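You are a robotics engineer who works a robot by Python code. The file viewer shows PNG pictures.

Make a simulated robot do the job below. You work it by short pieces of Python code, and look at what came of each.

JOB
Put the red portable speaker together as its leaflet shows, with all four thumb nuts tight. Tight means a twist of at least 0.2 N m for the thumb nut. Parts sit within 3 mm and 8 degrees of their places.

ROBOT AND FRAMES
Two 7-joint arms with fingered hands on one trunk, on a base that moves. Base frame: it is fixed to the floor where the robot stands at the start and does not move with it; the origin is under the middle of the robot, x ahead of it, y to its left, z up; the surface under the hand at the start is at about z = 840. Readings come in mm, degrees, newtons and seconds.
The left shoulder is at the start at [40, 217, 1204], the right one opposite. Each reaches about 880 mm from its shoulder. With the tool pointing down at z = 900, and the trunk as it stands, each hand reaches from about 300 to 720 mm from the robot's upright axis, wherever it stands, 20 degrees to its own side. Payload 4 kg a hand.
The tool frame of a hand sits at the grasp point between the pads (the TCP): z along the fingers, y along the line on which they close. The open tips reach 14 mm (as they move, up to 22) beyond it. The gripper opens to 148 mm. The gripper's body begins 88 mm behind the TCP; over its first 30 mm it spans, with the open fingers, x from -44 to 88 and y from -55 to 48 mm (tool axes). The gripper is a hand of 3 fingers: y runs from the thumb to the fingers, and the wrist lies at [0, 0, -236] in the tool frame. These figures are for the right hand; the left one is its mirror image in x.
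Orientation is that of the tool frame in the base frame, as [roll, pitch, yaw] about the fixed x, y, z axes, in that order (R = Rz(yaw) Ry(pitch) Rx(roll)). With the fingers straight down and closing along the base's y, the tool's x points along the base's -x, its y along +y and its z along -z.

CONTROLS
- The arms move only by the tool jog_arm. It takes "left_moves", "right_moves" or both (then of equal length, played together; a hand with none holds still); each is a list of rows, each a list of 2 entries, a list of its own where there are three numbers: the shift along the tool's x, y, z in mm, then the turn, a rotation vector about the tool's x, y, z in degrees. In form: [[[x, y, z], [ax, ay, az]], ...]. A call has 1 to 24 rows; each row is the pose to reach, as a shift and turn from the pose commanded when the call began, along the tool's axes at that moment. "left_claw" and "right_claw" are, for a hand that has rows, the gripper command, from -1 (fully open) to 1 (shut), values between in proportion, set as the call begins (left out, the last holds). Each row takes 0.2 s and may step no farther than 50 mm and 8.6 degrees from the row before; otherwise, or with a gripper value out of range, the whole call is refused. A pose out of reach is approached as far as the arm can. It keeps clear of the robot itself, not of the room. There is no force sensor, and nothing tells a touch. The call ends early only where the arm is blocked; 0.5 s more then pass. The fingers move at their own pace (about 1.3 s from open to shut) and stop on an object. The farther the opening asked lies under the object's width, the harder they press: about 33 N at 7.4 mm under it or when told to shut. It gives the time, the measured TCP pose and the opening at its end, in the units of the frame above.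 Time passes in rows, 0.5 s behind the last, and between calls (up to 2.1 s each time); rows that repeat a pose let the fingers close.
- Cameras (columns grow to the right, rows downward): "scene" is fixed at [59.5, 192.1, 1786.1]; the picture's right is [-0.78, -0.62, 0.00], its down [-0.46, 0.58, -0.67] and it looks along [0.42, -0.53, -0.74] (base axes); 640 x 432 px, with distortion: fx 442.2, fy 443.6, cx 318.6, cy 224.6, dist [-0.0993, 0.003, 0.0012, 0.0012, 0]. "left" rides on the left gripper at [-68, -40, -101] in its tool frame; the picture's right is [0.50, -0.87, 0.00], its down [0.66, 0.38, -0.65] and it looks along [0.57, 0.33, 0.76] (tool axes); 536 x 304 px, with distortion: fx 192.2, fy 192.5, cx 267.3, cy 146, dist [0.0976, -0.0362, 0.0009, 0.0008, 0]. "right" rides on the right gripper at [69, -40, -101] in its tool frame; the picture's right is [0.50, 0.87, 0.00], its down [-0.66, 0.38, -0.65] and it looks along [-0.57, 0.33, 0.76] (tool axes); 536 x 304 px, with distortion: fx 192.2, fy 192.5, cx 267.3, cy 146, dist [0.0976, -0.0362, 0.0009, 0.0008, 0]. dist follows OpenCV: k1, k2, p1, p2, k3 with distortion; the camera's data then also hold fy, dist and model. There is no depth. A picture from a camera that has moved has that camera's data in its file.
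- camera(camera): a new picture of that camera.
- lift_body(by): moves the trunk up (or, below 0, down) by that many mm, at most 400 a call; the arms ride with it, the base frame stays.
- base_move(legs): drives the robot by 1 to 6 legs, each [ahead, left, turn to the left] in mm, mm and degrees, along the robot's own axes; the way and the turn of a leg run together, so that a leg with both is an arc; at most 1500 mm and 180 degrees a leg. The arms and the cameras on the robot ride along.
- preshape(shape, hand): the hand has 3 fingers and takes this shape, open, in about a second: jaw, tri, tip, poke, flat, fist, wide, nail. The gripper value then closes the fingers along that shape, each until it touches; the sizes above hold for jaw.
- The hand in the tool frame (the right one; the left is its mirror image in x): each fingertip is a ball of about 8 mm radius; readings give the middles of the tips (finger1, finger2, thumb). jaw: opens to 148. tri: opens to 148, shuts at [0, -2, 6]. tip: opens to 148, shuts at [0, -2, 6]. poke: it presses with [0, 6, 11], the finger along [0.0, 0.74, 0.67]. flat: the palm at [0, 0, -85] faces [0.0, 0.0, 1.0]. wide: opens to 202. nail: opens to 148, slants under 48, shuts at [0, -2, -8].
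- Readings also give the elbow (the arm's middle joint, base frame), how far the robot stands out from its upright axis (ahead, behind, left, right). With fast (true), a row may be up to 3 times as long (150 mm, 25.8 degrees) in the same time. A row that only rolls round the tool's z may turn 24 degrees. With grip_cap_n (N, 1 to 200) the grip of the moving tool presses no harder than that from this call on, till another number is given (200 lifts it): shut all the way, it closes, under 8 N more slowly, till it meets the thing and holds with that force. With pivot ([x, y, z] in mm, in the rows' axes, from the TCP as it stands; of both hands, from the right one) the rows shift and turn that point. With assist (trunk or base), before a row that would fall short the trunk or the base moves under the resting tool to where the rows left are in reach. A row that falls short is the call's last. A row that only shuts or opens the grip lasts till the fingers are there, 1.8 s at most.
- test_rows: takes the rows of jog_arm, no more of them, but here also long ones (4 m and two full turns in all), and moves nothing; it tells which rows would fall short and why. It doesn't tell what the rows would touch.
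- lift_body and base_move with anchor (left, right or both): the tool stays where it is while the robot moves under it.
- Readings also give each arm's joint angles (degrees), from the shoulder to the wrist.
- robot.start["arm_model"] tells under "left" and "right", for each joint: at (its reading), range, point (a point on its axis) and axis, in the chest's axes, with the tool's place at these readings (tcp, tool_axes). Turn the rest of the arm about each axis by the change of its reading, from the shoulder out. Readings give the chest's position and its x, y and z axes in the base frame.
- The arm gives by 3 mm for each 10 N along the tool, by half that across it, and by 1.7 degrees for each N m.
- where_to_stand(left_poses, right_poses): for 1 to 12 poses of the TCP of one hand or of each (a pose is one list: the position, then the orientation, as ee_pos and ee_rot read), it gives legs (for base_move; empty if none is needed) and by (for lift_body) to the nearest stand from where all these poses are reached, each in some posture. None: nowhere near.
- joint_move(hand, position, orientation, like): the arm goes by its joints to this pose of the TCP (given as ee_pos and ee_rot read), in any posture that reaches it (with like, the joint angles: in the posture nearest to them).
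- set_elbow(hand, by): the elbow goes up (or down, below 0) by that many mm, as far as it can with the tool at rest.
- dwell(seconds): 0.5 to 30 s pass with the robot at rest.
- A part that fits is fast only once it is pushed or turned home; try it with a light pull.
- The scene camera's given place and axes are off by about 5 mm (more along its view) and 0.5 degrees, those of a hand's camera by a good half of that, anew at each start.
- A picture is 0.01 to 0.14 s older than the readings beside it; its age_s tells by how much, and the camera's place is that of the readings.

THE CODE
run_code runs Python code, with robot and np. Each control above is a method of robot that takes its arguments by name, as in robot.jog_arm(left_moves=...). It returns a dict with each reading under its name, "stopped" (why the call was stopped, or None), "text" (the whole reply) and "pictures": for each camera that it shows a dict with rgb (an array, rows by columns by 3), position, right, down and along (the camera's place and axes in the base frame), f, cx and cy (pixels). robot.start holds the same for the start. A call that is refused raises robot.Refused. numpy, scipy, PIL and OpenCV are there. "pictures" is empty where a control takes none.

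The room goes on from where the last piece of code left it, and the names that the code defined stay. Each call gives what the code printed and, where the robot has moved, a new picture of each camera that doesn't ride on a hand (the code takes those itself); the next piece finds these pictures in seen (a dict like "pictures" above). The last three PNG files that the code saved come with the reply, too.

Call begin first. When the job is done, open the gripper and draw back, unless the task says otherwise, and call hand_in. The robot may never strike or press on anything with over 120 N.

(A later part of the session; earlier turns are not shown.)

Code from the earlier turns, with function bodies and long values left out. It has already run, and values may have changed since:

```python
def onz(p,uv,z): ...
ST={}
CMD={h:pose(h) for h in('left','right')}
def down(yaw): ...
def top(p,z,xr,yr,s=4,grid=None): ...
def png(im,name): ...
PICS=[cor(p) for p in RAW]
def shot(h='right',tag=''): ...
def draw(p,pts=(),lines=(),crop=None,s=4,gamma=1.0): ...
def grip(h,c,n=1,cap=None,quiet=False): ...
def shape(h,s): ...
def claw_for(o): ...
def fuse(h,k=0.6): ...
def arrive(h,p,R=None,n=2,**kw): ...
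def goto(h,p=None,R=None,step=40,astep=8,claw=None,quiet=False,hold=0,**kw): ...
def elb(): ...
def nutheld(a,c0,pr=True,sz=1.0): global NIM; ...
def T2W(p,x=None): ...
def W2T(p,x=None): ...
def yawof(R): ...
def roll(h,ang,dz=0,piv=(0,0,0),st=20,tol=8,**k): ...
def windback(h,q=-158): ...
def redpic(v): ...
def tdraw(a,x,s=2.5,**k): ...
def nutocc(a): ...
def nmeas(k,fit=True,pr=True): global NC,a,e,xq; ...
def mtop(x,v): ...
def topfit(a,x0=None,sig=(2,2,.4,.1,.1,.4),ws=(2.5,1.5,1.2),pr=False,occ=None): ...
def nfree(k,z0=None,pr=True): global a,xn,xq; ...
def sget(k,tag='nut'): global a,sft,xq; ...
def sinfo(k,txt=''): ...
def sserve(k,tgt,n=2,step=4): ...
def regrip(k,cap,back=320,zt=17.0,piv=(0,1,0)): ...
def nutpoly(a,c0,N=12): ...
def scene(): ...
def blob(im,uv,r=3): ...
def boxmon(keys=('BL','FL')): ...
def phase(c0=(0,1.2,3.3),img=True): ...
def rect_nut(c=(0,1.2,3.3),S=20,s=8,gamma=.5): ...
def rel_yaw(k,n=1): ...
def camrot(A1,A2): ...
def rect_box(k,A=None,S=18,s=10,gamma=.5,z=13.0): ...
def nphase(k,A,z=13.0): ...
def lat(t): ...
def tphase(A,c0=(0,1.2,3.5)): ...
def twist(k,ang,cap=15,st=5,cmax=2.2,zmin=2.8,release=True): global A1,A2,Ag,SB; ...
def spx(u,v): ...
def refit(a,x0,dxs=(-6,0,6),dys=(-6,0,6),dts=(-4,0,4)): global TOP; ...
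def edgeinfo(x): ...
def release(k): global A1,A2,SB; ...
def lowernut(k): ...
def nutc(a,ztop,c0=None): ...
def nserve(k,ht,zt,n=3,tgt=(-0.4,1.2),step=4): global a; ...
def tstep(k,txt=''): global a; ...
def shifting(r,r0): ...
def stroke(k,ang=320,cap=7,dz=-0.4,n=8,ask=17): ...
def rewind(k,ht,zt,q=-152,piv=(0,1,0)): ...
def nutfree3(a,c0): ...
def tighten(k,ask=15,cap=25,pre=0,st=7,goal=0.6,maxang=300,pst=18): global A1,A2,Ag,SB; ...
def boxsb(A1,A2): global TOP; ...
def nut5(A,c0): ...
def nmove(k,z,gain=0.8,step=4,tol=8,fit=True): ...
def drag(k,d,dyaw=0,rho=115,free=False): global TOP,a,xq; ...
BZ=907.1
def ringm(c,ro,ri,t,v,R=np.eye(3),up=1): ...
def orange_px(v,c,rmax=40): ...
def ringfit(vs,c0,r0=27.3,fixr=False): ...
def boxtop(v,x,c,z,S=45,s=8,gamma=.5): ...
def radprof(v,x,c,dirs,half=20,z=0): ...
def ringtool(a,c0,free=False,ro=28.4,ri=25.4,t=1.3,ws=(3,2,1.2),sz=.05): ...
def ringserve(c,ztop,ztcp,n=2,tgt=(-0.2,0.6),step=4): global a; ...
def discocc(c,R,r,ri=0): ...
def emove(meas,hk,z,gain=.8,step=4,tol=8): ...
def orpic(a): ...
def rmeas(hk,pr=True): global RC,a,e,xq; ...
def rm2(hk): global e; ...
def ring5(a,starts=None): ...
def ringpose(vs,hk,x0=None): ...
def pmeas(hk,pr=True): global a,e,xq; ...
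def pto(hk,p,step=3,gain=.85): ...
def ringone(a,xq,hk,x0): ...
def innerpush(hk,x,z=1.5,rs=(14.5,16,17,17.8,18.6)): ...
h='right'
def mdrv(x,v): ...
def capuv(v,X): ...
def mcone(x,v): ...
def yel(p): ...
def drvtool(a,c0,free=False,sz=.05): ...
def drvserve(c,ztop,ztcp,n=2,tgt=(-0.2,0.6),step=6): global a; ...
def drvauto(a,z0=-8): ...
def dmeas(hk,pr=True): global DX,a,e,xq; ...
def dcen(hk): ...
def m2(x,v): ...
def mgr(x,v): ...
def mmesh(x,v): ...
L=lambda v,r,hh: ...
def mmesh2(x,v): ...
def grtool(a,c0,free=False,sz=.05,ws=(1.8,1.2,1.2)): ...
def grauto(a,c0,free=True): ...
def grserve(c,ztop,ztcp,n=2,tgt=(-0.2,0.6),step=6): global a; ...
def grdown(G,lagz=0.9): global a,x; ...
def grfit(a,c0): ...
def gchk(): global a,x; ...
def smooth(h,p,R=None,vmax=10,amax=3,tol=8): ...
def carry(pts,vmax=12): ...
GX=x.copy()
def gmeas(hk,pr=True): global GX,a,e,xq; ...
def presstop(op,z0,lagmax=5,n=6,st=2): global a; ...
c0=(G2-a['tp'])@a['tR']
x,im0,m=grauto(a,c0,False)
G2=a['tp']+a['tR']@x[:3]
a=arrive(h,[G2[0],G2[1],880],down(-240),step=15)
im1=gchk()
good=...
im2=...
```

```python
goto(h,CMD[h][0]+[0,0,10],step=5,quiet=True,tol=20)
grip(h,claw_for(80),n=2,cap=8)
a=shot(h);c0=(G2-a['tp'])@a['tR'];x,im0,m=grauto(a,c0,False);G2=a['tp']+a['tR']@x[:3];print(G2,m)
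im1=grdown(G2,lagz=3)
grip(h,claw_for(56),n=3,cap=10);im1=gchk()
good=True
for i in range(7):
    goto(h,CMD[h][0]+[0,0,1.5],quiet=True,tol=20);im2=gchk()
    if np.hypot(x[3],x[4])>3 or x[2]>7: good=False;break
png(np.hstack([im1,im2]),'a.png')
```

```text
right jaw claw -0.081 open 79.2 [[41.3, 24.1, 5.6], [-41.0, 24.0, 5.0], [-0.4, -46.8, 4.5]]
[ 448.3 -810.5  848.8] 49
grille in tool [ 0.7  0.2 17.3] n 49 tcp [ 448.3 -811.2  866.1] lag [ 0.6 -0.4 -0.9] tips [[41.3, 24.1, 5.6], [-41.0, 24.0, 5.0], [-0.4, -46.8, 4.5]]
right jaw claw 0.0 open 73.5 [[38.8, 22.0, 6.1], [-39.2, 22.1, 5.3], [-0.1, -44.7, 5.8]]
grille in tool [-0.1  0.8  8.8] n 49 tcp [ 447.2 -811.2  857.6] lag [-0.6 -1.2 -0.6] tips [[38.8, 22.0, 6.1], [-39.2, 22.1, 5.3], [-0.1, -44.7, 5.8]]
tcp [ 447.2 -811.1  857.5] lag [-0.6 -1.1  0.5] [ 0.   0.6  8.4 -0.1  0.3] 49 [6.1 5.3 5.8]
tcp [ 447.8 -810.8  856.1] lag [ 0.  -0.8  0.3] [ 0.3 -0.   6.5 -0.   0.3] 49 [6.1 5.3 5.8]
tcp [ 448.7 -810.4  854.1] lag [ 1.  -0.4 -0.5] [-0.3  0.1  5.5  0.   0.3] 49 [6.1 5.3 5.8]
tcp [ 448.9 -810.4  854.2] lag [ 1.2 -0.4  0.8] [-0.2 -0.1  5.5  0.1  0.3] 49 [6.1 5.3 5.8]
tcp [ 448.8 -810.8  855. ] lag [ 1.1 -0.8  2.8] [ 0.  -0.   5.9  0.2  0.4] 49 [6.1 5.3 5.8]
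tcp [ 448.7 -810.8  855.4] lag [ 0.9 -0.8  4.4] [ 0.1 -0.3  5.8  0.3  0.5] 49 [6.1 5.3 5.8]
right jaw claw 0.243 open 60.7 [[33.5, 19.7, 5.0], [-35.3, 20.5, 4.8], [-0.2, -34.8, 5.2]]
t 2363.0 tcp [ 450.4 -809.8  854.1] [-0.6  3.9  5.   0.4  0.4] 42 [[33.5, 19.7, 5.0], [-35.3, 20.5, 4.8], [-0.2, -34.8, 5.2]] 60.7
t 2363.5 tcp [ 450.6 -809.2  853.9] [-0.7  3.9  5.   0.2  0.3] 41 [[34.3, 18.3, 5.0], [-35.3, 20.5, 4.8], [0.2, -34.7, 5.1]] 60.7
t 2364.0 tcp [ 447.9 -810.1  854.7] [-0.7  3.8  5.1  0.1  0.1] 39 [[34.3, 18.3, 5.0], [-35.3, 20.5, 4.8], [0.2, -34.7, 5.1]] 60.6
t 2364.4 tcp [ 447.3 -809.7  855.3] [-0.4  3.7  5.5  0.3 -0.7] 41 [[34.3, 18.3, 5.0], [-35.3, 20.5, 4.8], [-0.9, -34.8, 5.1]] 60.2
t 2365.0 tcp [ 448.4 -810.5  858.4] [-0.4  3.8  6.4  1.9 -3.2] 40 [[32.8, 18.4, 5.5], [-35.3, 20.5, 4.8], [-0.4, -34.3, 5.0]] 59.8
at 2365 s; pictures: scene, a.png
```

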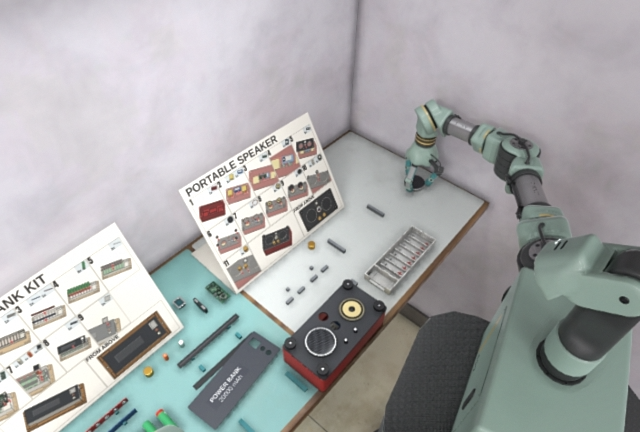

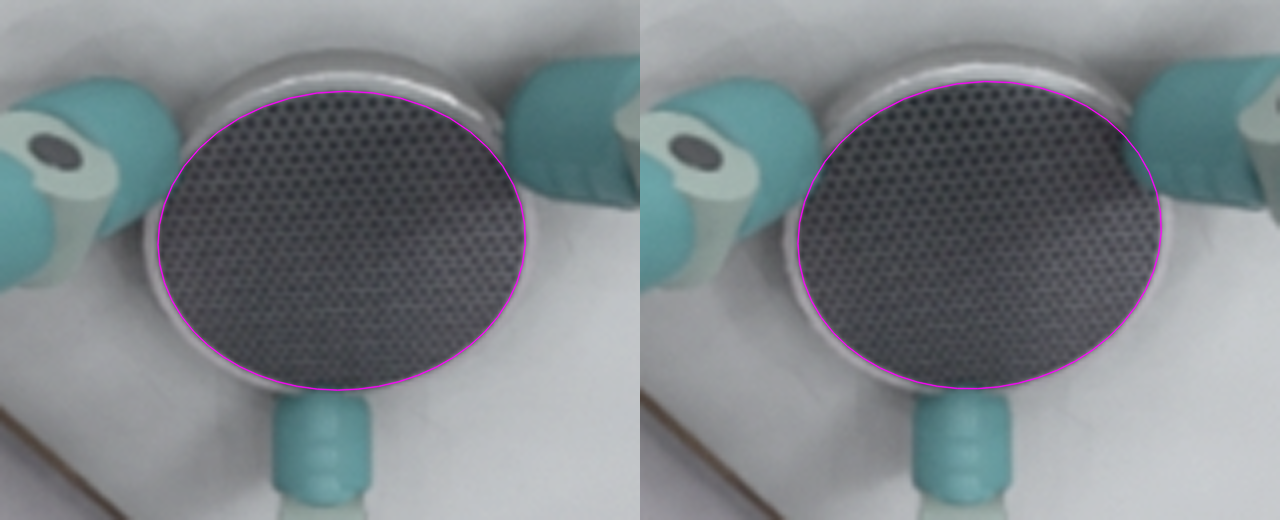

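```python
goto(h,CMD[h][0]+[0,0,-1.5],quiet=True,tol=20)
grip(h,claw_for(74),n=2,cap=8)
a=shot(h);goto(h,CMD[h][0]+[0,0,856.3-a['tp'][2]],quiet=True);im1=gchk()
for y in (-790,-760,-735,-722):
    smooth(h,[CMD[h][0][0]-3,y,CMD[h][0][2]],vmax=8);a=shot(h)
    x,im2,m=grauto(a,(np.r_[a['tp'][:2]+[0,-4],848.75]-a['tp'])@a['tR']);print(a['tp'].round(1),x.round(1),m)
    goto(h,CMD[h][0]+[0,0,.7*(856.5-a['tp'][2])],quiet=True)
G2=a['tp']+a['tR']@x[:3];print(G2)
png(np.hstack([im1,im2]),'a.png')
```

```text
right jaw claw 0.0 open 74.3 [[38.9, 21.9, 5.4], [-39.2, 23.2, 5.6], [-0.2, -45.1, 6.6]]
t 2367.2 tcp [ 447.7 -810.8  855.4] [-1.1  3.7  6.1 -0.2  0.2] 49 [[38.9, 21.9, 5.4], [-38.6, 22.8, 5.6], [-0.2, -45.1, 6.6]] 74.2
[ 445.5 -790.9  857.1] [-8.5 -5.2  7.7 -0.3 -2.2] 43
[ 442.  -759.6  855.5] [-7.6 -6.2  4.5  2.3 -2.7] 45
[ 439.5 -735.6  857.1] [-7.4 -7.8 10.2 -7.1 -1.7] 21
[ 437.2 -720.6  856.9] [-3.5 -6.8  7.4  1.1 -1.8] 8
[ 433.1 -727.   849.5]
at 2376 s; pictures: scene, a.png
```

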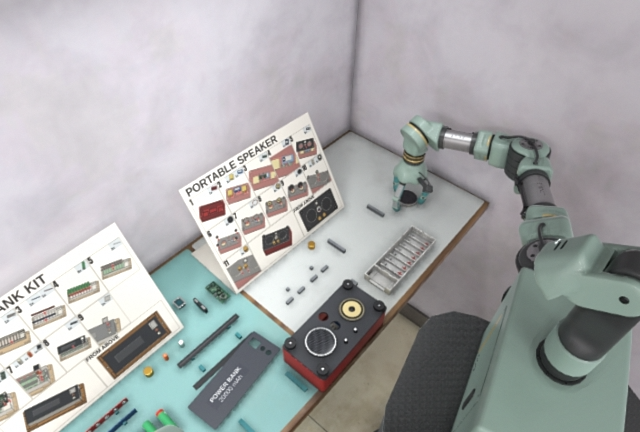

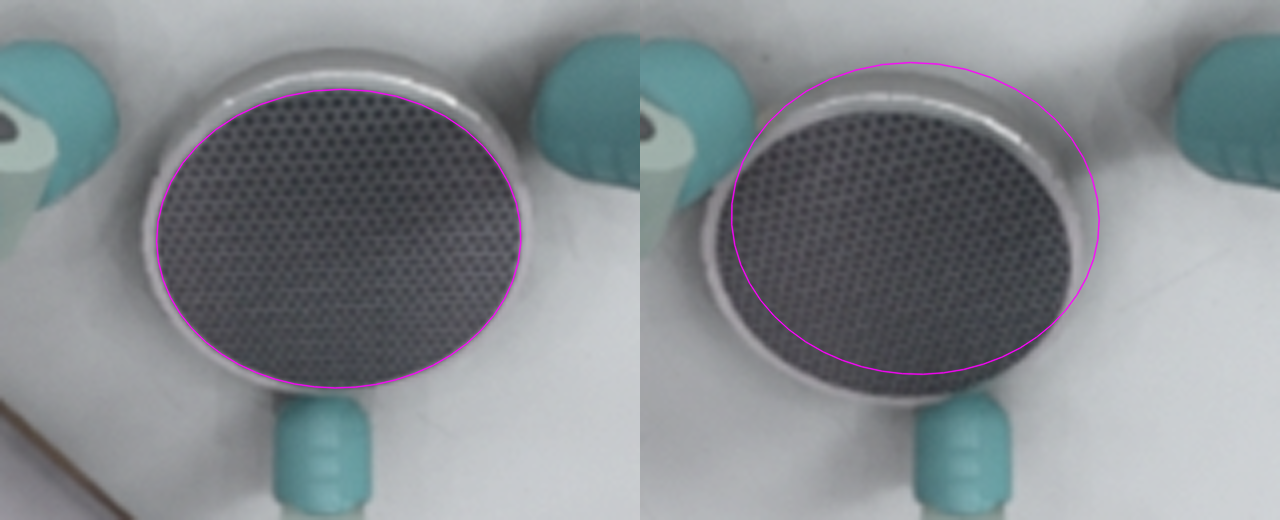

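```python
G2=np.ravel(onz(a,np.array([188+(893-640)/4,65+250/4]),848.75))
goto(h,CMD[h][0]+[0,-5,3],quiet=True);goto(h,CMD[h][0]+[0,0,22],step=10,quiet=True)
grip(h,claw_for(82),n=2,cap=8)
a=arrive(h,[G2[0],G2[1],878],down(-172),step=15)
c0=(G2-a['tp'])@a['tR'];x,im0,m=grauto(a,c0,False);G2=a['tp']+a['tR']@x[:3];print(G2,m)
def grtry(G,cap=15,ask=56,lagz=0.9,tgt=(-0.2,-0.8)):
    global a,x
    x,im1=grserve(G,848.75,866,tgt=tgt)
    grip(h,claw_for(74),n=2,cap=8,quiet=True)
    x,im1=grserve(G,848.75,857.5,tgt=tgt)
    for i in range(6):
        goto(h,CMD[h][0]+[0,0,-1.2],quiet=True,tol=20);a=shot(h);x,im2,m=grauto(a,(np.r_[G[:2],848.75]-a['tp'])@a['tR'])
        if (a['tp']-CMD[h][0])[2]>lagz and x[2]<6.0: break
    print('tcp',a['tp'].round(1),'lag',(a['tp']-CMD[h][0]).round(1),x.round(1),m,a['tips'][:,2])
    grip(h,claw_for(ask),n=3,cap=cap);im1=gchk()
    for i in range(7):
        goto(h,CMD[h][0]+[0,0,1.5],quiet=True,tol=20);im2=gchk()
        if np.hypot(x[3],x[4])>3 or x[2]>6.5: return False,np.hstack([im1,im2])
        if a['tp'][2]>860: break
    return True,np.hstack([im1,im2])
ok,im=grtry(G2);print(ok);png(im,'a.png')
```

```text
right jaw claw -0.108 open 81.1 [[41.2, 24.4, 4.8], [-41.4, 24.4, 6.5], [-0.5, -48.7, 5.8]]
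arrive right [ 432.4 -731.2  877.5] err [-0.8  0.6 -0.5] [ 0.2 -0.1  0.3] q [  67.   81.  -74.   81. -123.  100.   60.]
[ 435.4 -735.   848.7] 49
grille in tool [-0.3 -0.5 17.7] n 49 tcp [ 435.2 -735.   866.5] lag [-1.  -0.1  0.2] tips [[42.4, 24.9, 5.7], [-41.4, 24.4, 6.5], [-0.5, -48.7, 5.8]]
grille in tool [-0.4 -1.1  8.6] n 49 tcp [ 435.2 -733.9  857.4] lag [-0.7  0.2 -0.3] tips [[39.6, 22.4, 5.5], [-38.3, 22.7, 6.0], [0.0, -45.3, 6.4]]
tcp [ 435.2 -734.6  855.5] lag [-0.7 -0.4  2.7] [-0.8 -0.6  5.5  0.5  0.4] 49 [6.2 6.3 6.4]
right jaw claw 0.243 open 60.7 [[34.3, 19.2, 5.1], [-32.9, 19.6, 5.4], [0.1, -35.7, 4.9]]
t 2389.9 tcp [ 435.4 -734.3  854.5] [0.2 2.3 4.8 0.4 0.1] 39 [[34.3, 19.2, 5.1], [-32.9, 19.6, 5.4], [0.1, -35.7, 4.9]] 60.7
t 2390.3 tcp [ 435.5 -734.4  854.5] [0.3 2.4 4.9 0.5 0.1] 39 [[34.3, 19.2, 5.1], [-32.9, 19.6, 5.4], [0.1, -35.7, 4.9]] 60.7
t 2391.0 tcp [ 435.3 -734.1  855.2] [ 0.3  2.4  5.1  1.  -0.6] 39 [[34.3, 19.2, 5.1], [-32.9, 19.6, 5.4], [0.1, -35.7, 4.9]] 60.4
t 2391.7 tcp [ 435.2 -734.4  859.7] [ 1.3  3.   6.8  4.3 -5. ] 37 [[31.2, 16.9, 4.9], [-32.9, 19.6, 5.4], [0.3, -35.0, 4.9]] 58.9
False
at 2392 s; pictures: scene, a.png
```

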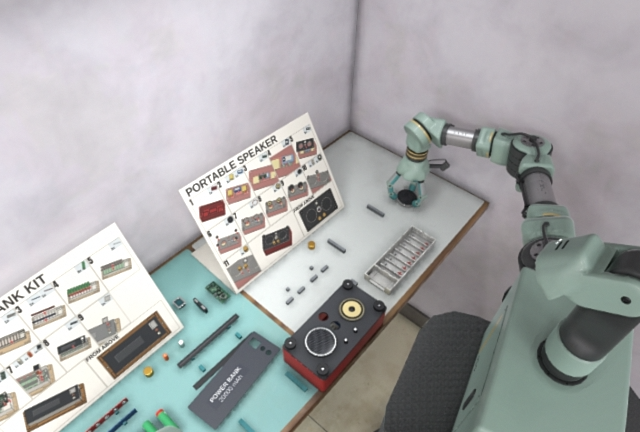

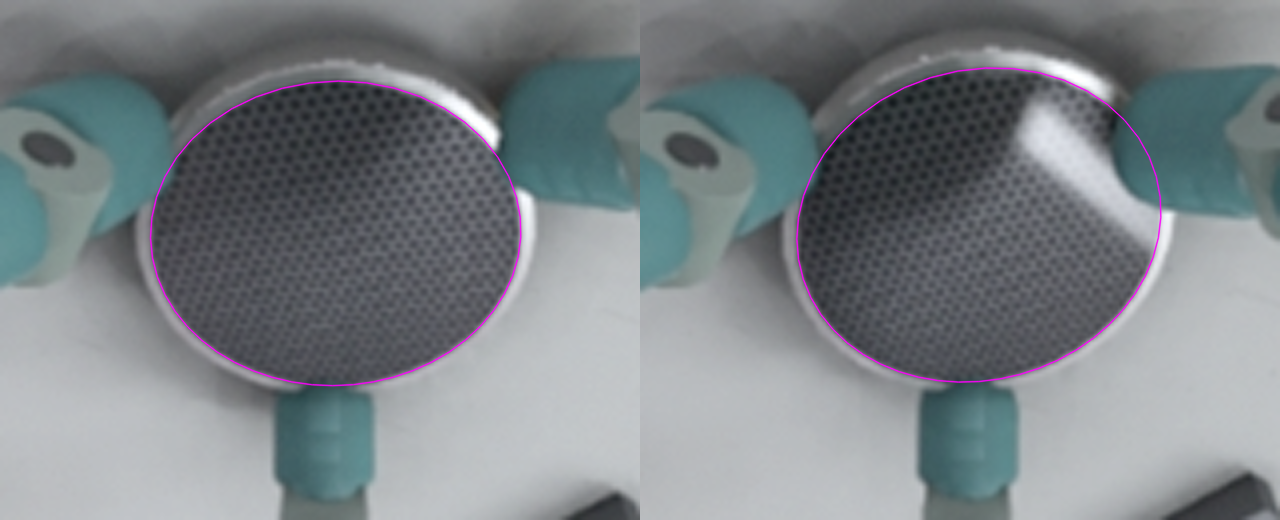

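```python
def regrab():
    global a,G2
    goto(h,CMD[h][0]+[0,0,-1],quiet=True,tol=20)
    grip(h,claw_for(76),n=2,cap=8,quiet=True)
    goto(h,np.r_[CMD[h][0][:2],880],step=8,quiet=True,tol=20)
    a=shot(h);c0=(G2-a['tp'])@a['tR'];x,im0,m=grauto(a,c0,False);G2=a['tp']+a['tR']@x[:3];print('grille',G2,m)
regrab()
ims=[]
for sh in ('tip','nail','wide'):
    goto(h,np.r_[G2[:2],885],quiet=True);shape(h,sh)
    mx=202 if sh=='wide' else 148
    grip(h,1-76/(mx/2),n=4,cap=8)
    x,im1=grserve(G2,848.75,864)
    for i in range(12):
        goto(h,CMD[h][0]+[0,0,-1.5],quiet=True,tol=20);a=shot(h)
        if (a['tp']-CMD[h][0])[2]>1.5: break
    x,im2,m=grauto(a,(G2-a['tp'])@a['tR']);print(sh,'tcp',a['tp'].round(1),'lag',(a['tp']-CMD[h][0]).round(1),x.round(1),m,a['tips'].tolist())
    ims.append(draw(a,crop=(88,60,448,220),s=3,gamma=.7))
goto(h,np.r_[G2[:2],885],quiet=True,tol=20)
png(np.vstack(ims),'a.png')
```

```text
grille [ 430.  -729.3  848.7] 49
right tip claw -0.027 open 76.1 [[40.2, 22.7, 6.0], [-39.1, 23.9, 6.2], [0.1, -46.1, 5.8]]
grille in tool [-0.3  0.4 14.9] n 49 tcp [ 430.7 -729.7  863.7] lag [ 0.3 -0.  -0.6] tips [[40.2, 22.7, 6.0], [-39.1, 23.9, 6.2], [0.1, -46.1, 5.8]]
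tip tcp [ 430.4 -729.6  854.7] lag [-0.  -0.   2.4] [-0.1  0.4  5.1  0.4  0.4] 49 [[39.7, 22.1, 6.4], [-39.1, 23.9, 6.2], [0.1, -46.1, 5.8]]
right nail claw -0.027 open 75.4 [[39.8, 22.5, 5.5], [-38.3, 23.2, 6.3], [-0.4, -45.5, 7.1]]
grille in tool [-0.3  0.5 14.8] n 49 tcp [ 430.6 -729.1  863.6] lag [-1.2  0.4 -2. ] tips [[39.8, 22.5, 5.5], [-38.3, 23.2, 6.3], [-0.4, -45.5, 7.1]]
nail tcp [ 430.9 -728.8  854.6] lag [-1.   0.7  2.6] [1.1 0.2 5.2 0.4 0.6] 49 [[40.3, 22.2, 5.5], [-38.3, 23.2, 6.3], [-0.4, -45.5, 7.1]]
right wide claw 0.248 open 75.8 [[40.2, 23.0, 6.7], [-38.9, 23.7, 6.5], [0.2, -46.3, 6.0]]
grille in tool [-0.6  0.4 14.7] n 49 tcp [ 430.1 -729.6  863.5] lag [-0.9 -0.1 -0.5] tips [[40.2, 23.0, 6.7], [-38.9, 23.7, 6.5], [0.2, -46.3, 6.0]]
wide tcp [ 431.1 -730.1  855.3] lag [ 0.1 -0.6  1.9] [0.2 0.8 5.6 0.3 0.5] 49 [[40.2, 23.0, 6.7], [-38.9, 23.7, 6.5], [0.2, -46.3, 6.0]]
at 2427 s; pictures: scene, a.png
```

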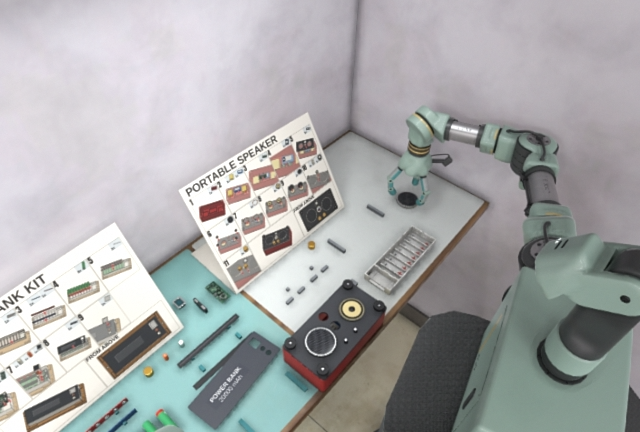

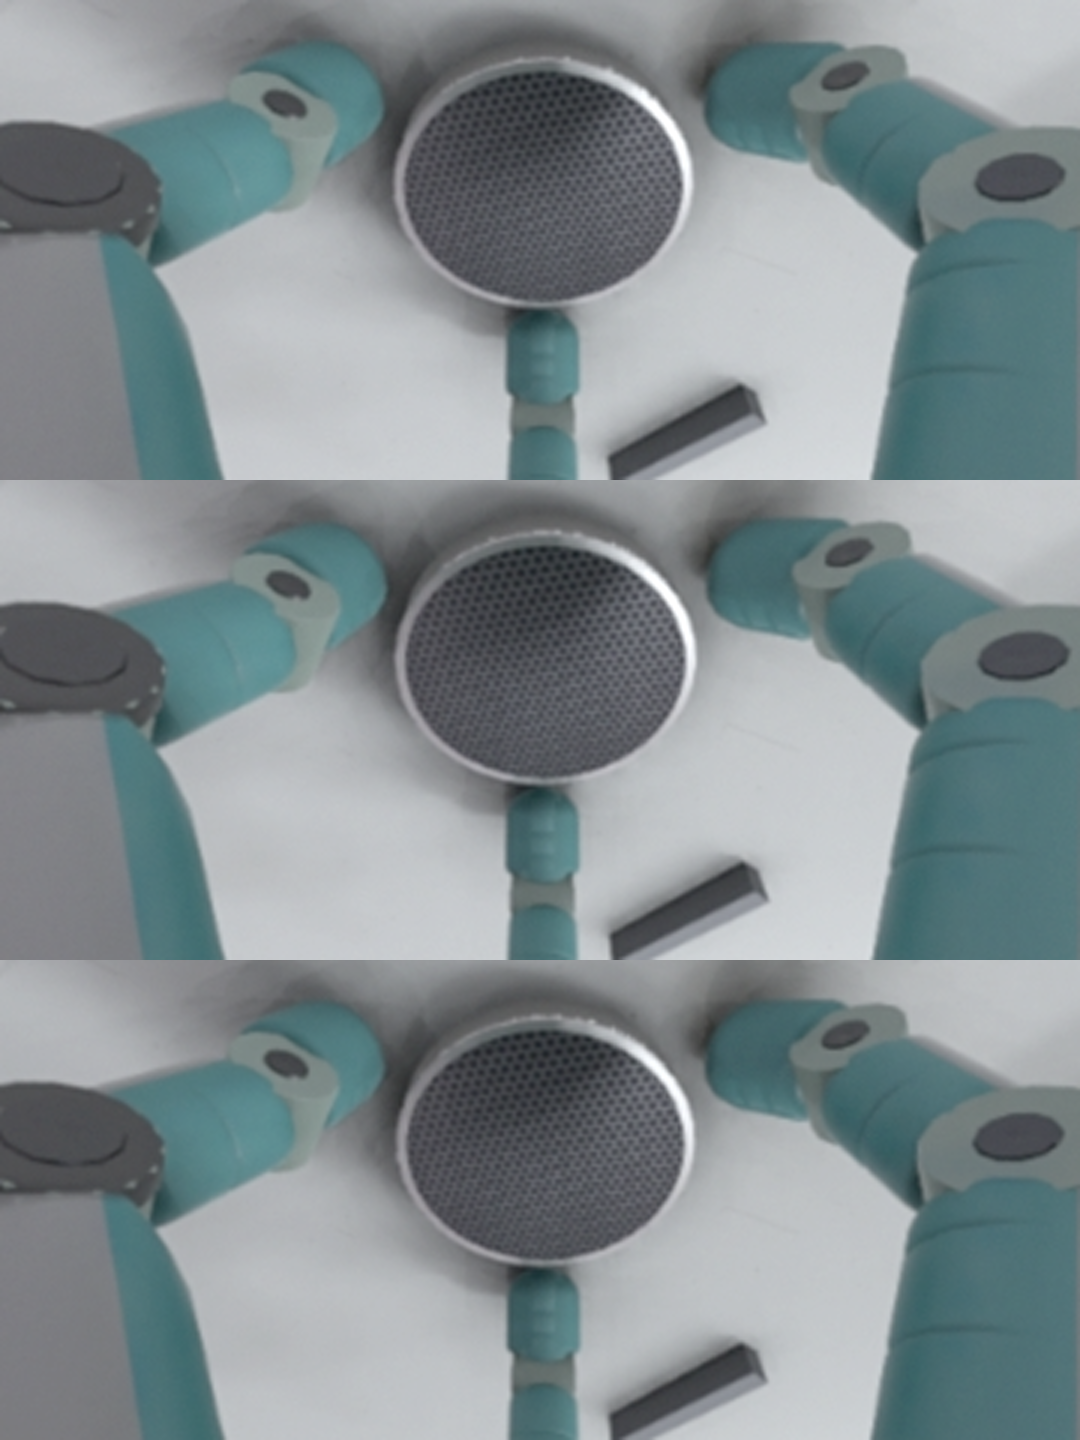

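```python
shape(h,'tri');grip(h,claw_for(80),n=4,cap=8)
def grtry2(G,cap=8,ask=57,lagp=5,tgt=(-0.2,0.3)):
    global a,x
    x,im1=grserve(G,848.75,866,tgt=tgt,n=1)
    grip(h,claw_for(73),n=2,cap=8,quiet=True)
    x,im1=grserve(G,848.75,857.5,tgt=tgt)
    for i in range(6):
        goto(h,CMD[h][0]+[0,0,-1.2],quiet=True,tol=20);a=shot(h);x,im2,m=grauto(a,(np.r_[G[:2],848.75]-a['tp'])@a['tR'])
        if (a['tp']-CMD[h][0])[2]>0.7 and x[2]<6.2: break
    print('tcp',a['tp'].round(1),'lag',(a['tp']-CMD[h][0]).round(1),x.round(1),m,a['tips'][:,2])
    grip(h,claw_for(ask),n=3,cap=cap);im1=gchk()
    dz=max(0,lagp-(a['tp']-CMD[h][0])[2]);goto(h,CMD[h][0]+[0,0,-dz],step=2,quiet=True,tol=20);im1=gchk()
    goto(h,CMD[h][0]+[0,0,lagp-1.5],step=1.5,quiet=True,tol=20)
    for i in range(7):
        goto(h,CMD[h][0]+[0,0,1.5],quiet=True,tol=20);im2=gchk()
        if np.hypot(x[3],x[4])>2.5 or x[2]>6.3: return False,np.hstack([im1,im2])
        if a['tp'][2]>859: break
    return True,np.hstack([im1,im2])
ok,im=grtry2(G2);print(ok);png(im,'a.png')
```

```text
right tri claw -0.081 open 79.5 [[41.0, 23.9, 6.1], [-41.2, 24.6, 5.5], [-0.1, -47.2, 5.8]]
grille in tool [-0.8  1.  20. ] n 49 tcp [ 430.2 -729.8  868.8] lag [0.  0.7 0.8] tips [[41.0, 23.9, 6.1], [-41.2, 24.6, 5.5], [-0.1, -47.2, 5.8]]
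grille in tool [-0.1  0.8  8.9] n 49 tcp [ 431.2 -729.4  857.7] lag [0.4 0.2 0.5] tips [[38.6, 22.0, 5.9], [-37.8, 22.3, 5.6], [-0.1, -43.6, 6.5]]
tcp [ 430.5 -729.6  854.8] lag [-0.3  0.   1.2] [0.5 0.2 5.4 0.3 0.5] 49 [5.9 5.6 6.5]
right tri claw 0.23 open 61.0 [[34.3, 20.2, 5.7], [-34.5, 20.0, 6.1], [-0.6, -36.6, 6.2]]
t 2436.1 tcp [ 431.5 -729.   854.6] [0.4 2.2 5.3 0.6 0.5] 42 [[34.3, 20.2, 5.7], [-34.5, 20.0, 6.1], [-0.6, -36.6, 6.2]] 61.0
t 2437.0 tcp [ 431.7 -730.   854.4] [0.3 1.9 5.  0.4 0.6] 39 [[33.8, 18.9, 4.7], [-34.5, 20.0, 6.1], [-0.6, -36.6, 6.2]] 61.0
t 2438.2 tcp [ 431.7 -729.7  854.7] [0.4 1.9 5.2 0.3 0.3] 40 [[33.8, 18.9, 4.7], [-34.0, 18.5, 5.6], [-0.6, -36.6, 6.2]] 60.9
t 2438.9 tcp [ 430.9 -729.6  855.3] [ 0.1  1.9  5.2  0.4 -0. ] 39 [[32.5, 20.2, 6.2], [-33.8, 17.2, 5.7], [-0.6, -36.6, 6.2]] 60.7
t 2439.4 tcp [ 431.2 -729.3  855.4] [ 0.2  1.9  5.3  0.4 -0.1] 39 [[32.5, 20.2, 6.2], [-33.5, 19.3, 6.6], [-0.6, -36.6, 6.2]] 60.6
t 2439.9 tcp [ 431.2 -730.3  858.3] [ 0.2  1.9  5.3  0.4 -0.2] 40 [[32.5, 20.2, 6.2], [-33.5, 19.3, 6.6], [-0.6, -36.6, 6.2]] 60.6
t 2440.4 tcp [ 430.7 -730.2  860.2] [ 0.2  1.9  5.3  0.4 -0.2] 40 [[34.1, 20.3, 6.1], [-33.5, 19.3, 6.6], [-0.6, -36.6, 6.2]] 60.6
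True
at 2440 s; pictures: scene, a.png
```

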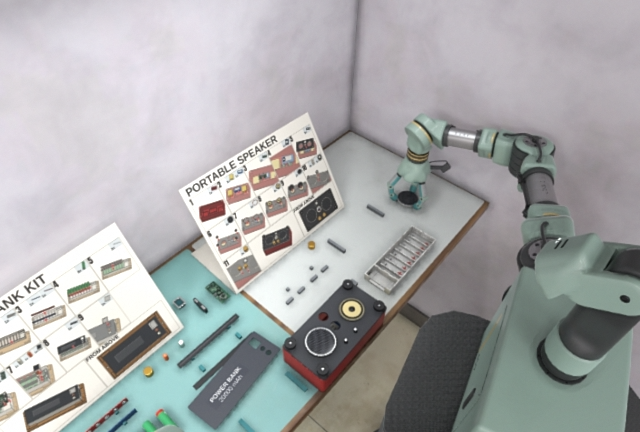

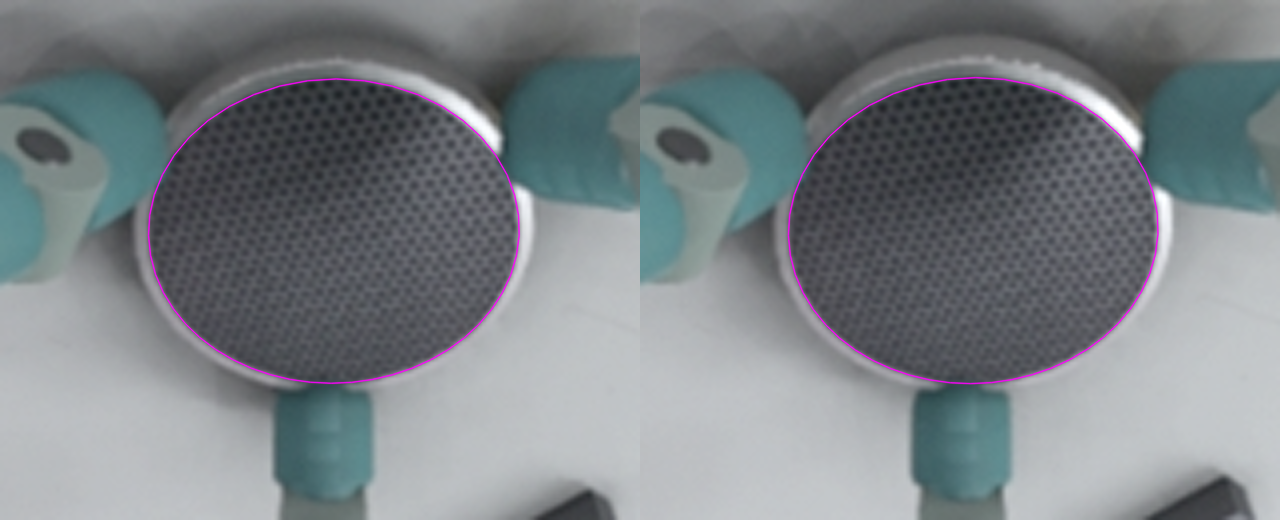

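```python
Vg=[v for v in PICS if v['tag'] in('g1','d1')]
print([(v['id'],v['position'].round(0)) for v in Vg])
use=[Vg[0],Vg[4],Vg[5],Vg[6]]
ims=[top(v,851.3,(435,545),(-675,-600),s=5,grid=10) for v in use]
png(np.hstack(ims),'a.png')
```

```text
[(1209, array([ 388., -756., 1061.])), (1210, array([ 392., -776., 1017.])), (1211, array([ 245., -692., 1008.])), (1212, array([ 220., -736.,  979.])), (1297, array([ 411., -721.,  985.])), (1298, array([ 513., -779.,  994.])), (1299, array([ 325., -752.,  975.]))]
at 2440 s; pictures: a.png
```

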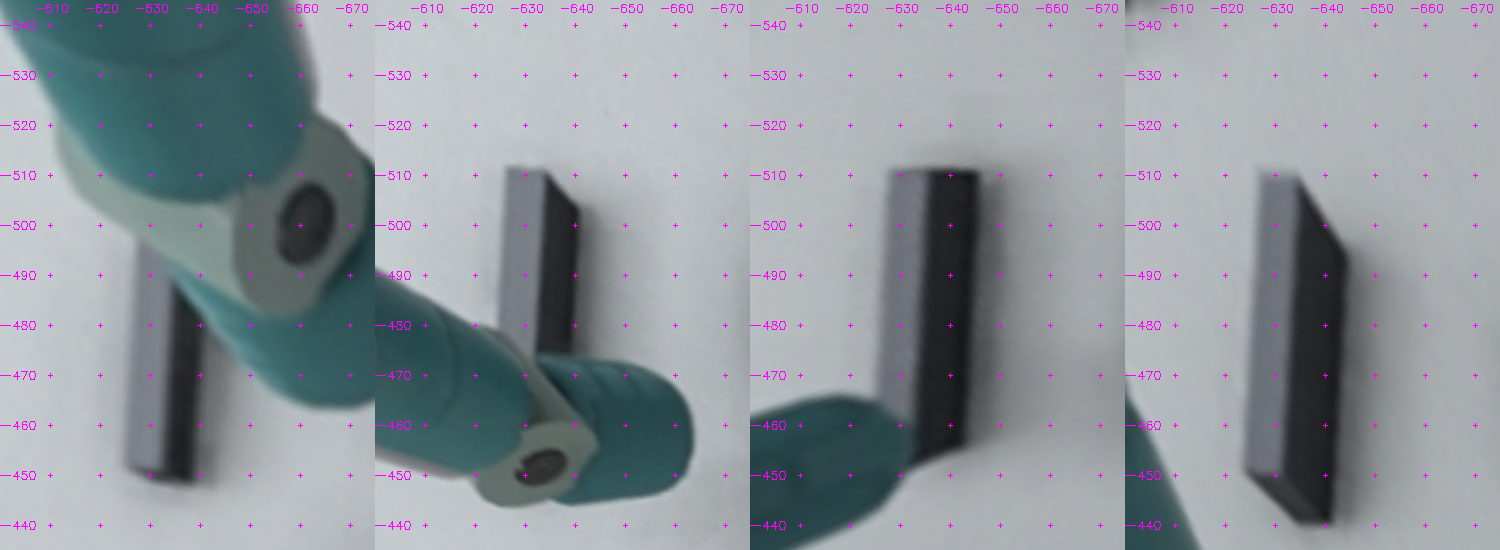

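```python
good=True
for d,st in (([-30,0,0],15),([30,0,0],15),([0,30,0],15),([0,0,6],3),([0,0,-6],3)):
    goto(h,CMD[h][0]+d,step=st,quiet=True);im2=gchk()
    if np.hypot(x[3],x[4])>2.5 or x[2]>6.2: good=False;break
if good: good=carry([([435,-690,874],-172),([435,-570,876],-172),([438,-440,878],-172)],vmax=10)
png(draw(a,s=2,gamma=.7),'a.png')
```

```text
t 2441.4 tcp [ 400.4 -730.1  859.6] [ 0.3  1.9  5.5  0.5 -0.5] 39 [[33.8, 18.7, 5.9], [-33.5, 19.3, 6.6], [-0.6, -36.6, 6.2]] 60.6
t 2442.3 tcp [ 430.1 -729.1  860.1] [ 0.3  1.9  5.5  0.6 -0.5] 39 [[33.8, 18.7, 5.9], [-33.5, 19.3, 6.6], [-0.6, -36.6, 6.2]] 60.6
t 2443.3 tcp [ 430.9 -699.   859.9] [ 0.4  2.1  5.6  0.7 -0.9] 40 [[33.5, 20.3, 6.6], [-33.5, 19.3, 6.6], [-0.6, -36.6, 6.2]] 60.6
t 2444.3 tcp [ 430.9 -699.2  865.5] [ 5.6 -1.   9.1 -6.2 22.3] 22 [[26.5, 15.6, 3.8], [-24.0, 14.5, 4.0], [0.6, -31.3, 5.2]] 51.0
at 2444 s; pictures: scene, a.png
```

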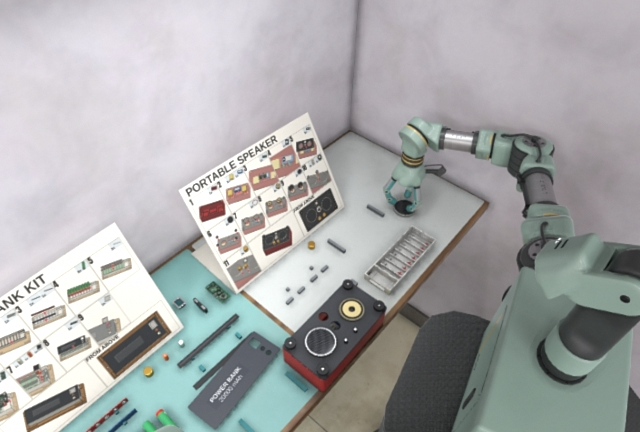

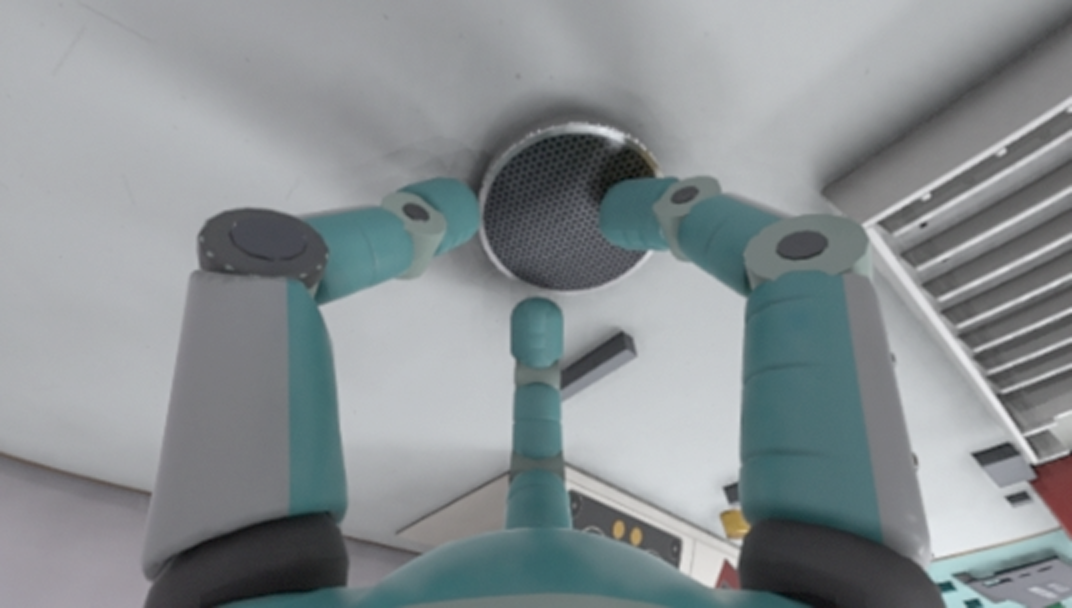

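```python
goto(h,CMD[h][0]+[0,0,14],step=7,quiet=True);grip(h,claw_for(80),n=2,cap=8)
G2=np.ravel(onz(a,np.array([575/2,212/2]),848.75));print(G2)
a=arrive(h,[G2[0],G2[1],878],down(-180),step=15)
c0=(G2-a['tp'])@a['tR'];x,im0,m=grauto(a,c0,False);G2=a['tp']+a['tR']@x[:3];print(G2,m)
x,im1=grserve(G2,848.75,866,n=1)
grip(h,claw_for(73),n=2,cap=8,quiet=True)
x,im1=grserve(G2,848.75,856.5)
grip(h,claw_for(67.5),n=2,cap=5);gchk()
png(im1,'a.png')
```

```text
right tri claw -0.081 open 79.2 [[40.8, 23.9, 6.1], [-41.9, 23.5, 6.5], [0.1, -48.0, 6.3]]
[ 415.1 -694.7  848.8]
arrive right [ 414.6 -695.9  878.9] err [-0.4 -1.2  0.9] [ 0.2 -0.   0.1] q [  62.   83.  -69.   91. -124.  100.   77.]
[ 419.3 -693.3  848.8] 49
grille in tool [-0.4  0.9 18.1] n 49 tcp [ 419.2 -694.2  866.9] lag [ 0.3 -1.1  0.5] tips [[40.8, 23.9, 6.1], [-41.9, 23.5, 6.5], [0.1, -48.0, 6.3]]
grille in tool [-0.9  0.   7.7] n 49 tcp [ 418.1 -693.   856.4] lag [-0.8 -0.3  1.2] tips [[38.0, 22.0, 5.8], [-37.4, 21.7, 5.9], [-0.3, -44.7, 6.0]]
right tri claw 0.088 open 67.7 [[36.1, 19.6, 6.4], [-35.5, 20.4, 5.6], [0.6, -42.1, 5.8]]
t 2452.3 tcp [ 418.1 -693.1  856.4] [ 0.8 -0.4  7.5  0.4  0.3] 45 [[36.1, 19.6, 6.4], [-35.5, 20.4, 5.6], [0.6, -42.1, 5.8]] 67.7
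at 2452 s; pictures: scene, a.png
```

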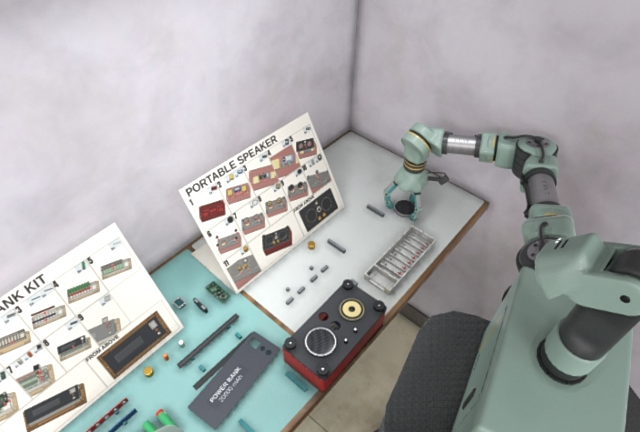

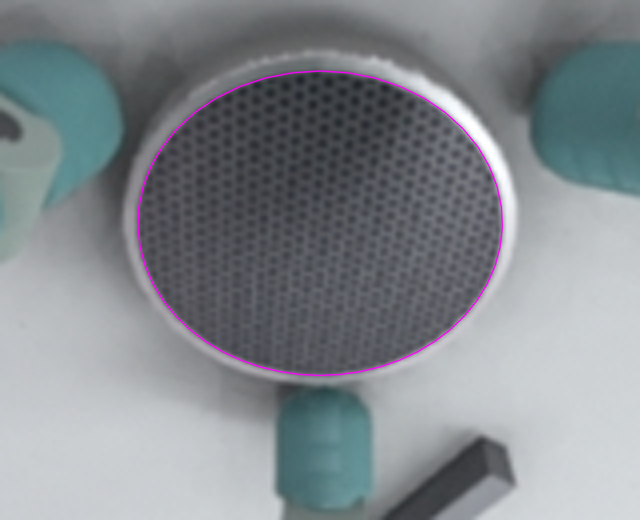

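```python
smooth(h,CMD[h][0]+[0,0,-.5],vmax=8)
smooth(h,[484,-693,CMD[h][0][2]],vmax=8);gchk()
smooth(h,[484,-675,CMD[h][0][2]],vmax=6);gchk()
G2=a['tp']+a['tR']@x[:3];print(G2)
png(np.hstack([top(a,851.3,(435,545),(-715,-600),s=5,grid=10)]),'a.png')
```

```text
t 2455.7 tcp [ 483.1 -694.6  855.8] [ 3.2 -1.5  5.5  0.4  0.5] 44 [[35.3, 21.4, 5.6], [-35.6, 20.9, 5.4], [0.6, -42.1, 5.8]] 68.2
t 2457.4 tcp [ 483.9 -675.9  857. ] [ 2.9 -1.5  6.3  0.5  0.5] 44 [[35.3, 21.4, 5.6], [-35.6, 20.9, 5.4], [0.6, -42.1, 5.8]] 68.2
[ 481.  -677.3  850.7]
at 2457 s; pictures: scene, a.png
```

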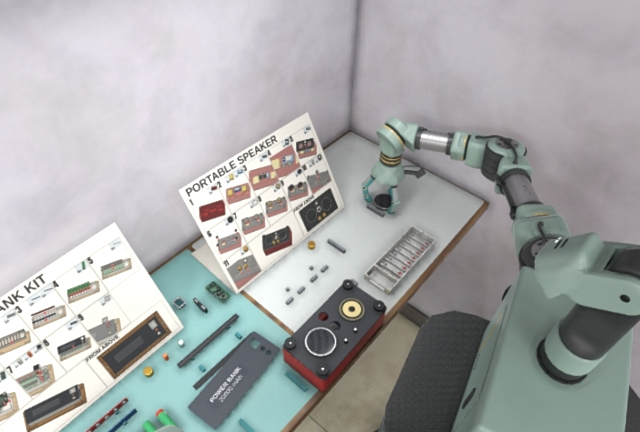

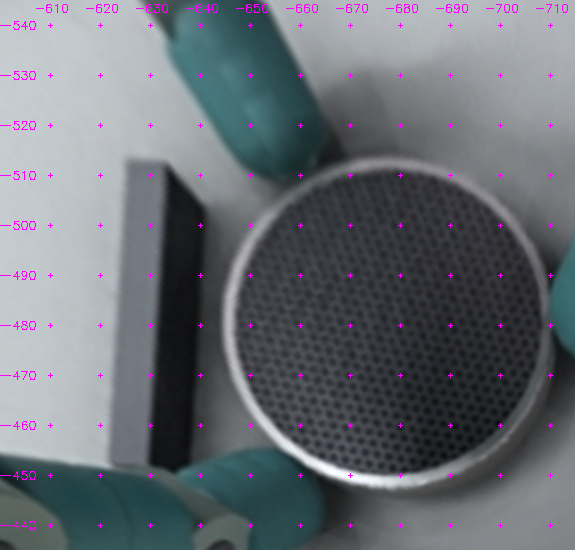

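```python
def grpick(G,cap=8,ask=57,lagp=5):
    global a,x
    grip(h,claw_for(73),n=2,cap=8,quiet=True)
    x,im1=grserve(G,G[2],G[2]+8.5,tgt=(-0.2,0.3))
    for i in range(6):
        goto(h,CMD[h][0]+[0,0,-1.2],quiet=True,tol=20);a=shot(h);x,im2,m=grauto(a,(G-a['tp'])@a['tR'])
        if (a['tp']-CMD[h][0])[2]>0.7 and x[2]<6.0: break
    print('tcp',a['tp'].round(1),'lag',(a['tp']-CMD[h][0]).round(1),x.round(1),m,a['tips'][:,2])
    grip(h,claw_for(ask),n=3,cap=cap);im1=gchk()
    dz=max(0,lagp-(a['tp']-CMD[h][0])[2]);goto(h,CMD[h][0]+[0,0,-dz],step=2,quiet=True,tol=20);im1=gchk();z0=a['tp'][2]
    goto(h,CMD[h][0]+[0,0,lagp-1.5],step=1.5,quiet=True,tol=20)
    for i in range(7):
        goto(h,CMD[h][0]+[0,0,1.5],quiet=True,tol=20);im2=gchk()
        if np.hypot(x[3],x[4])>2.5 or x[2]>6.3: return False,z0,np.hstack([im1,im2])
        if a['tp'][2]>z0+2: break
    return True,z0,np.hstack([im1,im2])
G2[2]=850.0
ok,z0,im=grpick(G2);print(ok,z0)
if ok:
    g=a['tp']+a['tR']@x[:3];d=np.r_[485.2-g[0],-629.3-g[1],0]
    smooth(h,CMD[h][0]+[0,0,z0+15.5-a['tp'][2]],vmax=4);im=gchk()
    if np.hypot(x[3],x[4])<3 and x[2]<6.5:
        smooth(h,CMD[h][0]+d,vmax=8);im=gchk();print('grille',a['tp']+a['tR']@x[:3])
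png(im,'a.png')
```

```text
grille in tool [-0.4 -0.3  9.1] n 49 tcp [ 479.7 -676.6  859.1] lag [-1.   0.1  0.5] tips [[38.4, 21.6, 6.2], [-37.8, 22.1, 5.6], [-0.3, -45.3, 5.5]]
tcp [ 480.9 -678.6  854.7] lag [ 0.2 -1.9  0.9] [-0.2  0.8  5.4  0.5  0.4] 49 [6.2 5.6 5.5]
right tri claw 0.23 open 61.8 [[32.7, 19.1, 5.3], [-33.1, 19.5, 5.4], [0.0, -38.9, 5.8]]
t 2464.0 tcp [ 480.8 -678.6  854.5] [ 0.6 -0.4  5.1  0.3  0.6] 40 [[32.7, 19.1, 5.3], [-33.1, 19.5, 5.4], [0.0, -38.9, 5.8]] 61.8
t 2464.8 tcp [ 480.3 -678.7  854.7] [ 0.6 -0.5  4.9  0.5  0.6] 40 [[32.7, 19.1, 5.3], [-33.1, 19.5, 5.4], [0.0, -38.9, 5.8]] 62.2
t 2465.8 tcp [ 480.5 -678.6  854.7] [ 0.6 -0.6  5.   0.3  0.5] 40 [[32.7, 19.1, 5.3], [-33.1, 19.5, 5.4], [0.0, -38.9, 5.8]] 61.9
t 2466.4 tcp [ 479.9 -678.1  856.5] [ 0.7 -0.5  5.3  0.5  0.1] 40 [[32.9, 18.8, 5.8], [-33.1, 19.5, 5.4], [0.0, -38.9, 5.8]] 61.9
t 2467.1 tcp [ 480.2 -677.7  858.5] [ 1.1 -0.4  6.7  2.4 -3.5] 40 [[31.4, 18.4, 4.9], [-33.1, 19.5, 5.4], [0.0, -38.9, 5.8]] 61.3
False 854.6578037991815
at 2467 s; pictures: scene, a.png
```

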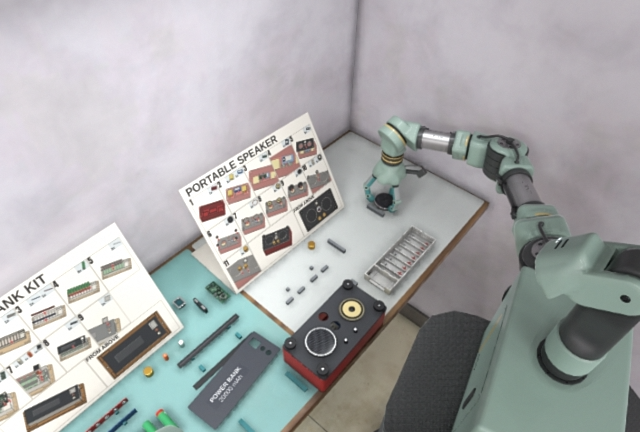

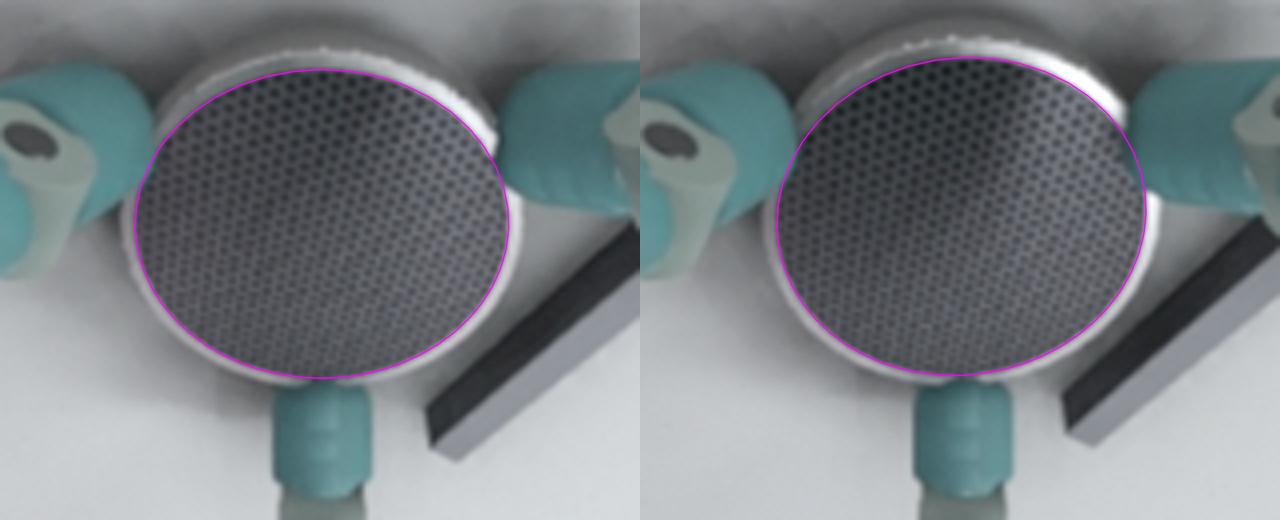

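```python
def reopen():
    global a,G2,x
    goto(h,CMD[h][0]+[0,0,-3],step=1.5,quiet=True,tol=20)
    grip(h,claw_for(74),n=2,cap=8,quiet=True)
    goto(h,CMD[h][0]+[0,0,4],step=2,quiet=True,tol=20)
    a=shot(h);c0=(G2-a['tp'])@a['tR'];x,im0,m=grauto(a,c0,True);G2=a['tp']+a['tR']@x[:3];print('grille',G2,m,x.round(1));return im0
reopen()
ok,z0,im=grpick(G2,cap=4,ask=60,lagp=4);print(ok,z0)
def overbar():
    global im
    g=a['tp']+a['tR']@x[:3];d=np.r_[485.2-g[0],-629.3-g[1],0]
    smooth(h,CMD[h][0]+[0,0,z0+15.0-a['tp'][2]],vmax=3,amax=1.5);im=gchk()
    if np.hypot(x[3],x[4])<3.5 and x[2]<6.8:
        smooth(h,CMD[h][0]+d,vmax=8);im=gchk();print('grille',a['tp']+a['tR']@x[:3])
if ok: overbar()
png(im,'a.png')
```

```text
grille [ 479.2 -679.7  849.1] 49 [ 0.4 -1.7  8.5  0.5  0.4]
grille in tool [0.3 1.  8.3] n 49 tcp [ 480.2 -680.1  857.4] lag [ 0.  -1.8  0.2] tips [[39.6, 21.8, 6.0], [-38.2, 21.7, 6.1], [0.0, -44.4, 5.1]]
tcp [ 479.7 -679.5  855.1] lag [-0.5 -1.2  1.5] [0.3 0.9 5.5 0.6 0.5] 49 [5.9 6.1 5.1]
right tri claw 0.189 open 62.4 [[33.9, 19.2, 5.2], [-34.2, 19.9, 5.0], [0.6, -38.2, 6.0]]
t 2475.0 tcp [ 480.  -679.6  854.7] [0.8 1.2 5.  0.5 0.5] 42 [[33.9, 19.2, 5.2], [-34.2, 19.9, 5.0], [0.6, -38.2, 6.0]] 62.4
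t 2475.6 tcp [ 479.9 -679.9  854. ] [0.8 1.1 4.9 0.6 0.6] 42 [[33.9, 19.2, 5.2], [-34.2, 19.9, 5.0], [0.6, -38.2, 6.0]] 62.4
t 2476.6 tcp [ 479.8 -680.4  854.8] [0.8 1.1 5.  0.6 0.5] 42 [[33.9, 19.2, 5.2], [-34.2, 19.9, 5.0], [0.6, -38.2, 6.0]] 62.5
t 2477.3 tcp [ 479.6 -679.9  855.8] [0.8 1.  5.  0.5 0.4] 42 [[34.0, 19.1, 4.9], [-34.2, 19.9, 5.0], [0.6, -38.2, 6.0]] 62.5
t 2478.1 tcp [ 480.7 -680.1  858.1] [0.9 1.  5.  0.4 0.4] 42 [[34.9, 19.2, 5.1], [-34.2, 19.9, 5.0], [0.6, -38.2, 6.0]] 62.5
True 853.9785742760546
t 2480.0 tcp [ 480.5 -679.8  869.2] [0.8 0.9 5.  0.4 0.2] 42 [[34.9, 19.2, 5.1], [-34.2, 19.9, 5.0], [0.6, -38.2, 6.0]] 62.5
t 2482.5 tcp [ 485.4 -630.6  868.8] [0.8 0.9 5.  0.3 0.3] 43 [[34.9, 19.2, 5.1], [-34.2, 19.9, 5.0], [0.6, -38.2, 6.0]] 62.5
grille [ 484.6 -629.7  863.8]
at 2482 s; pictures: scene, a.png
```

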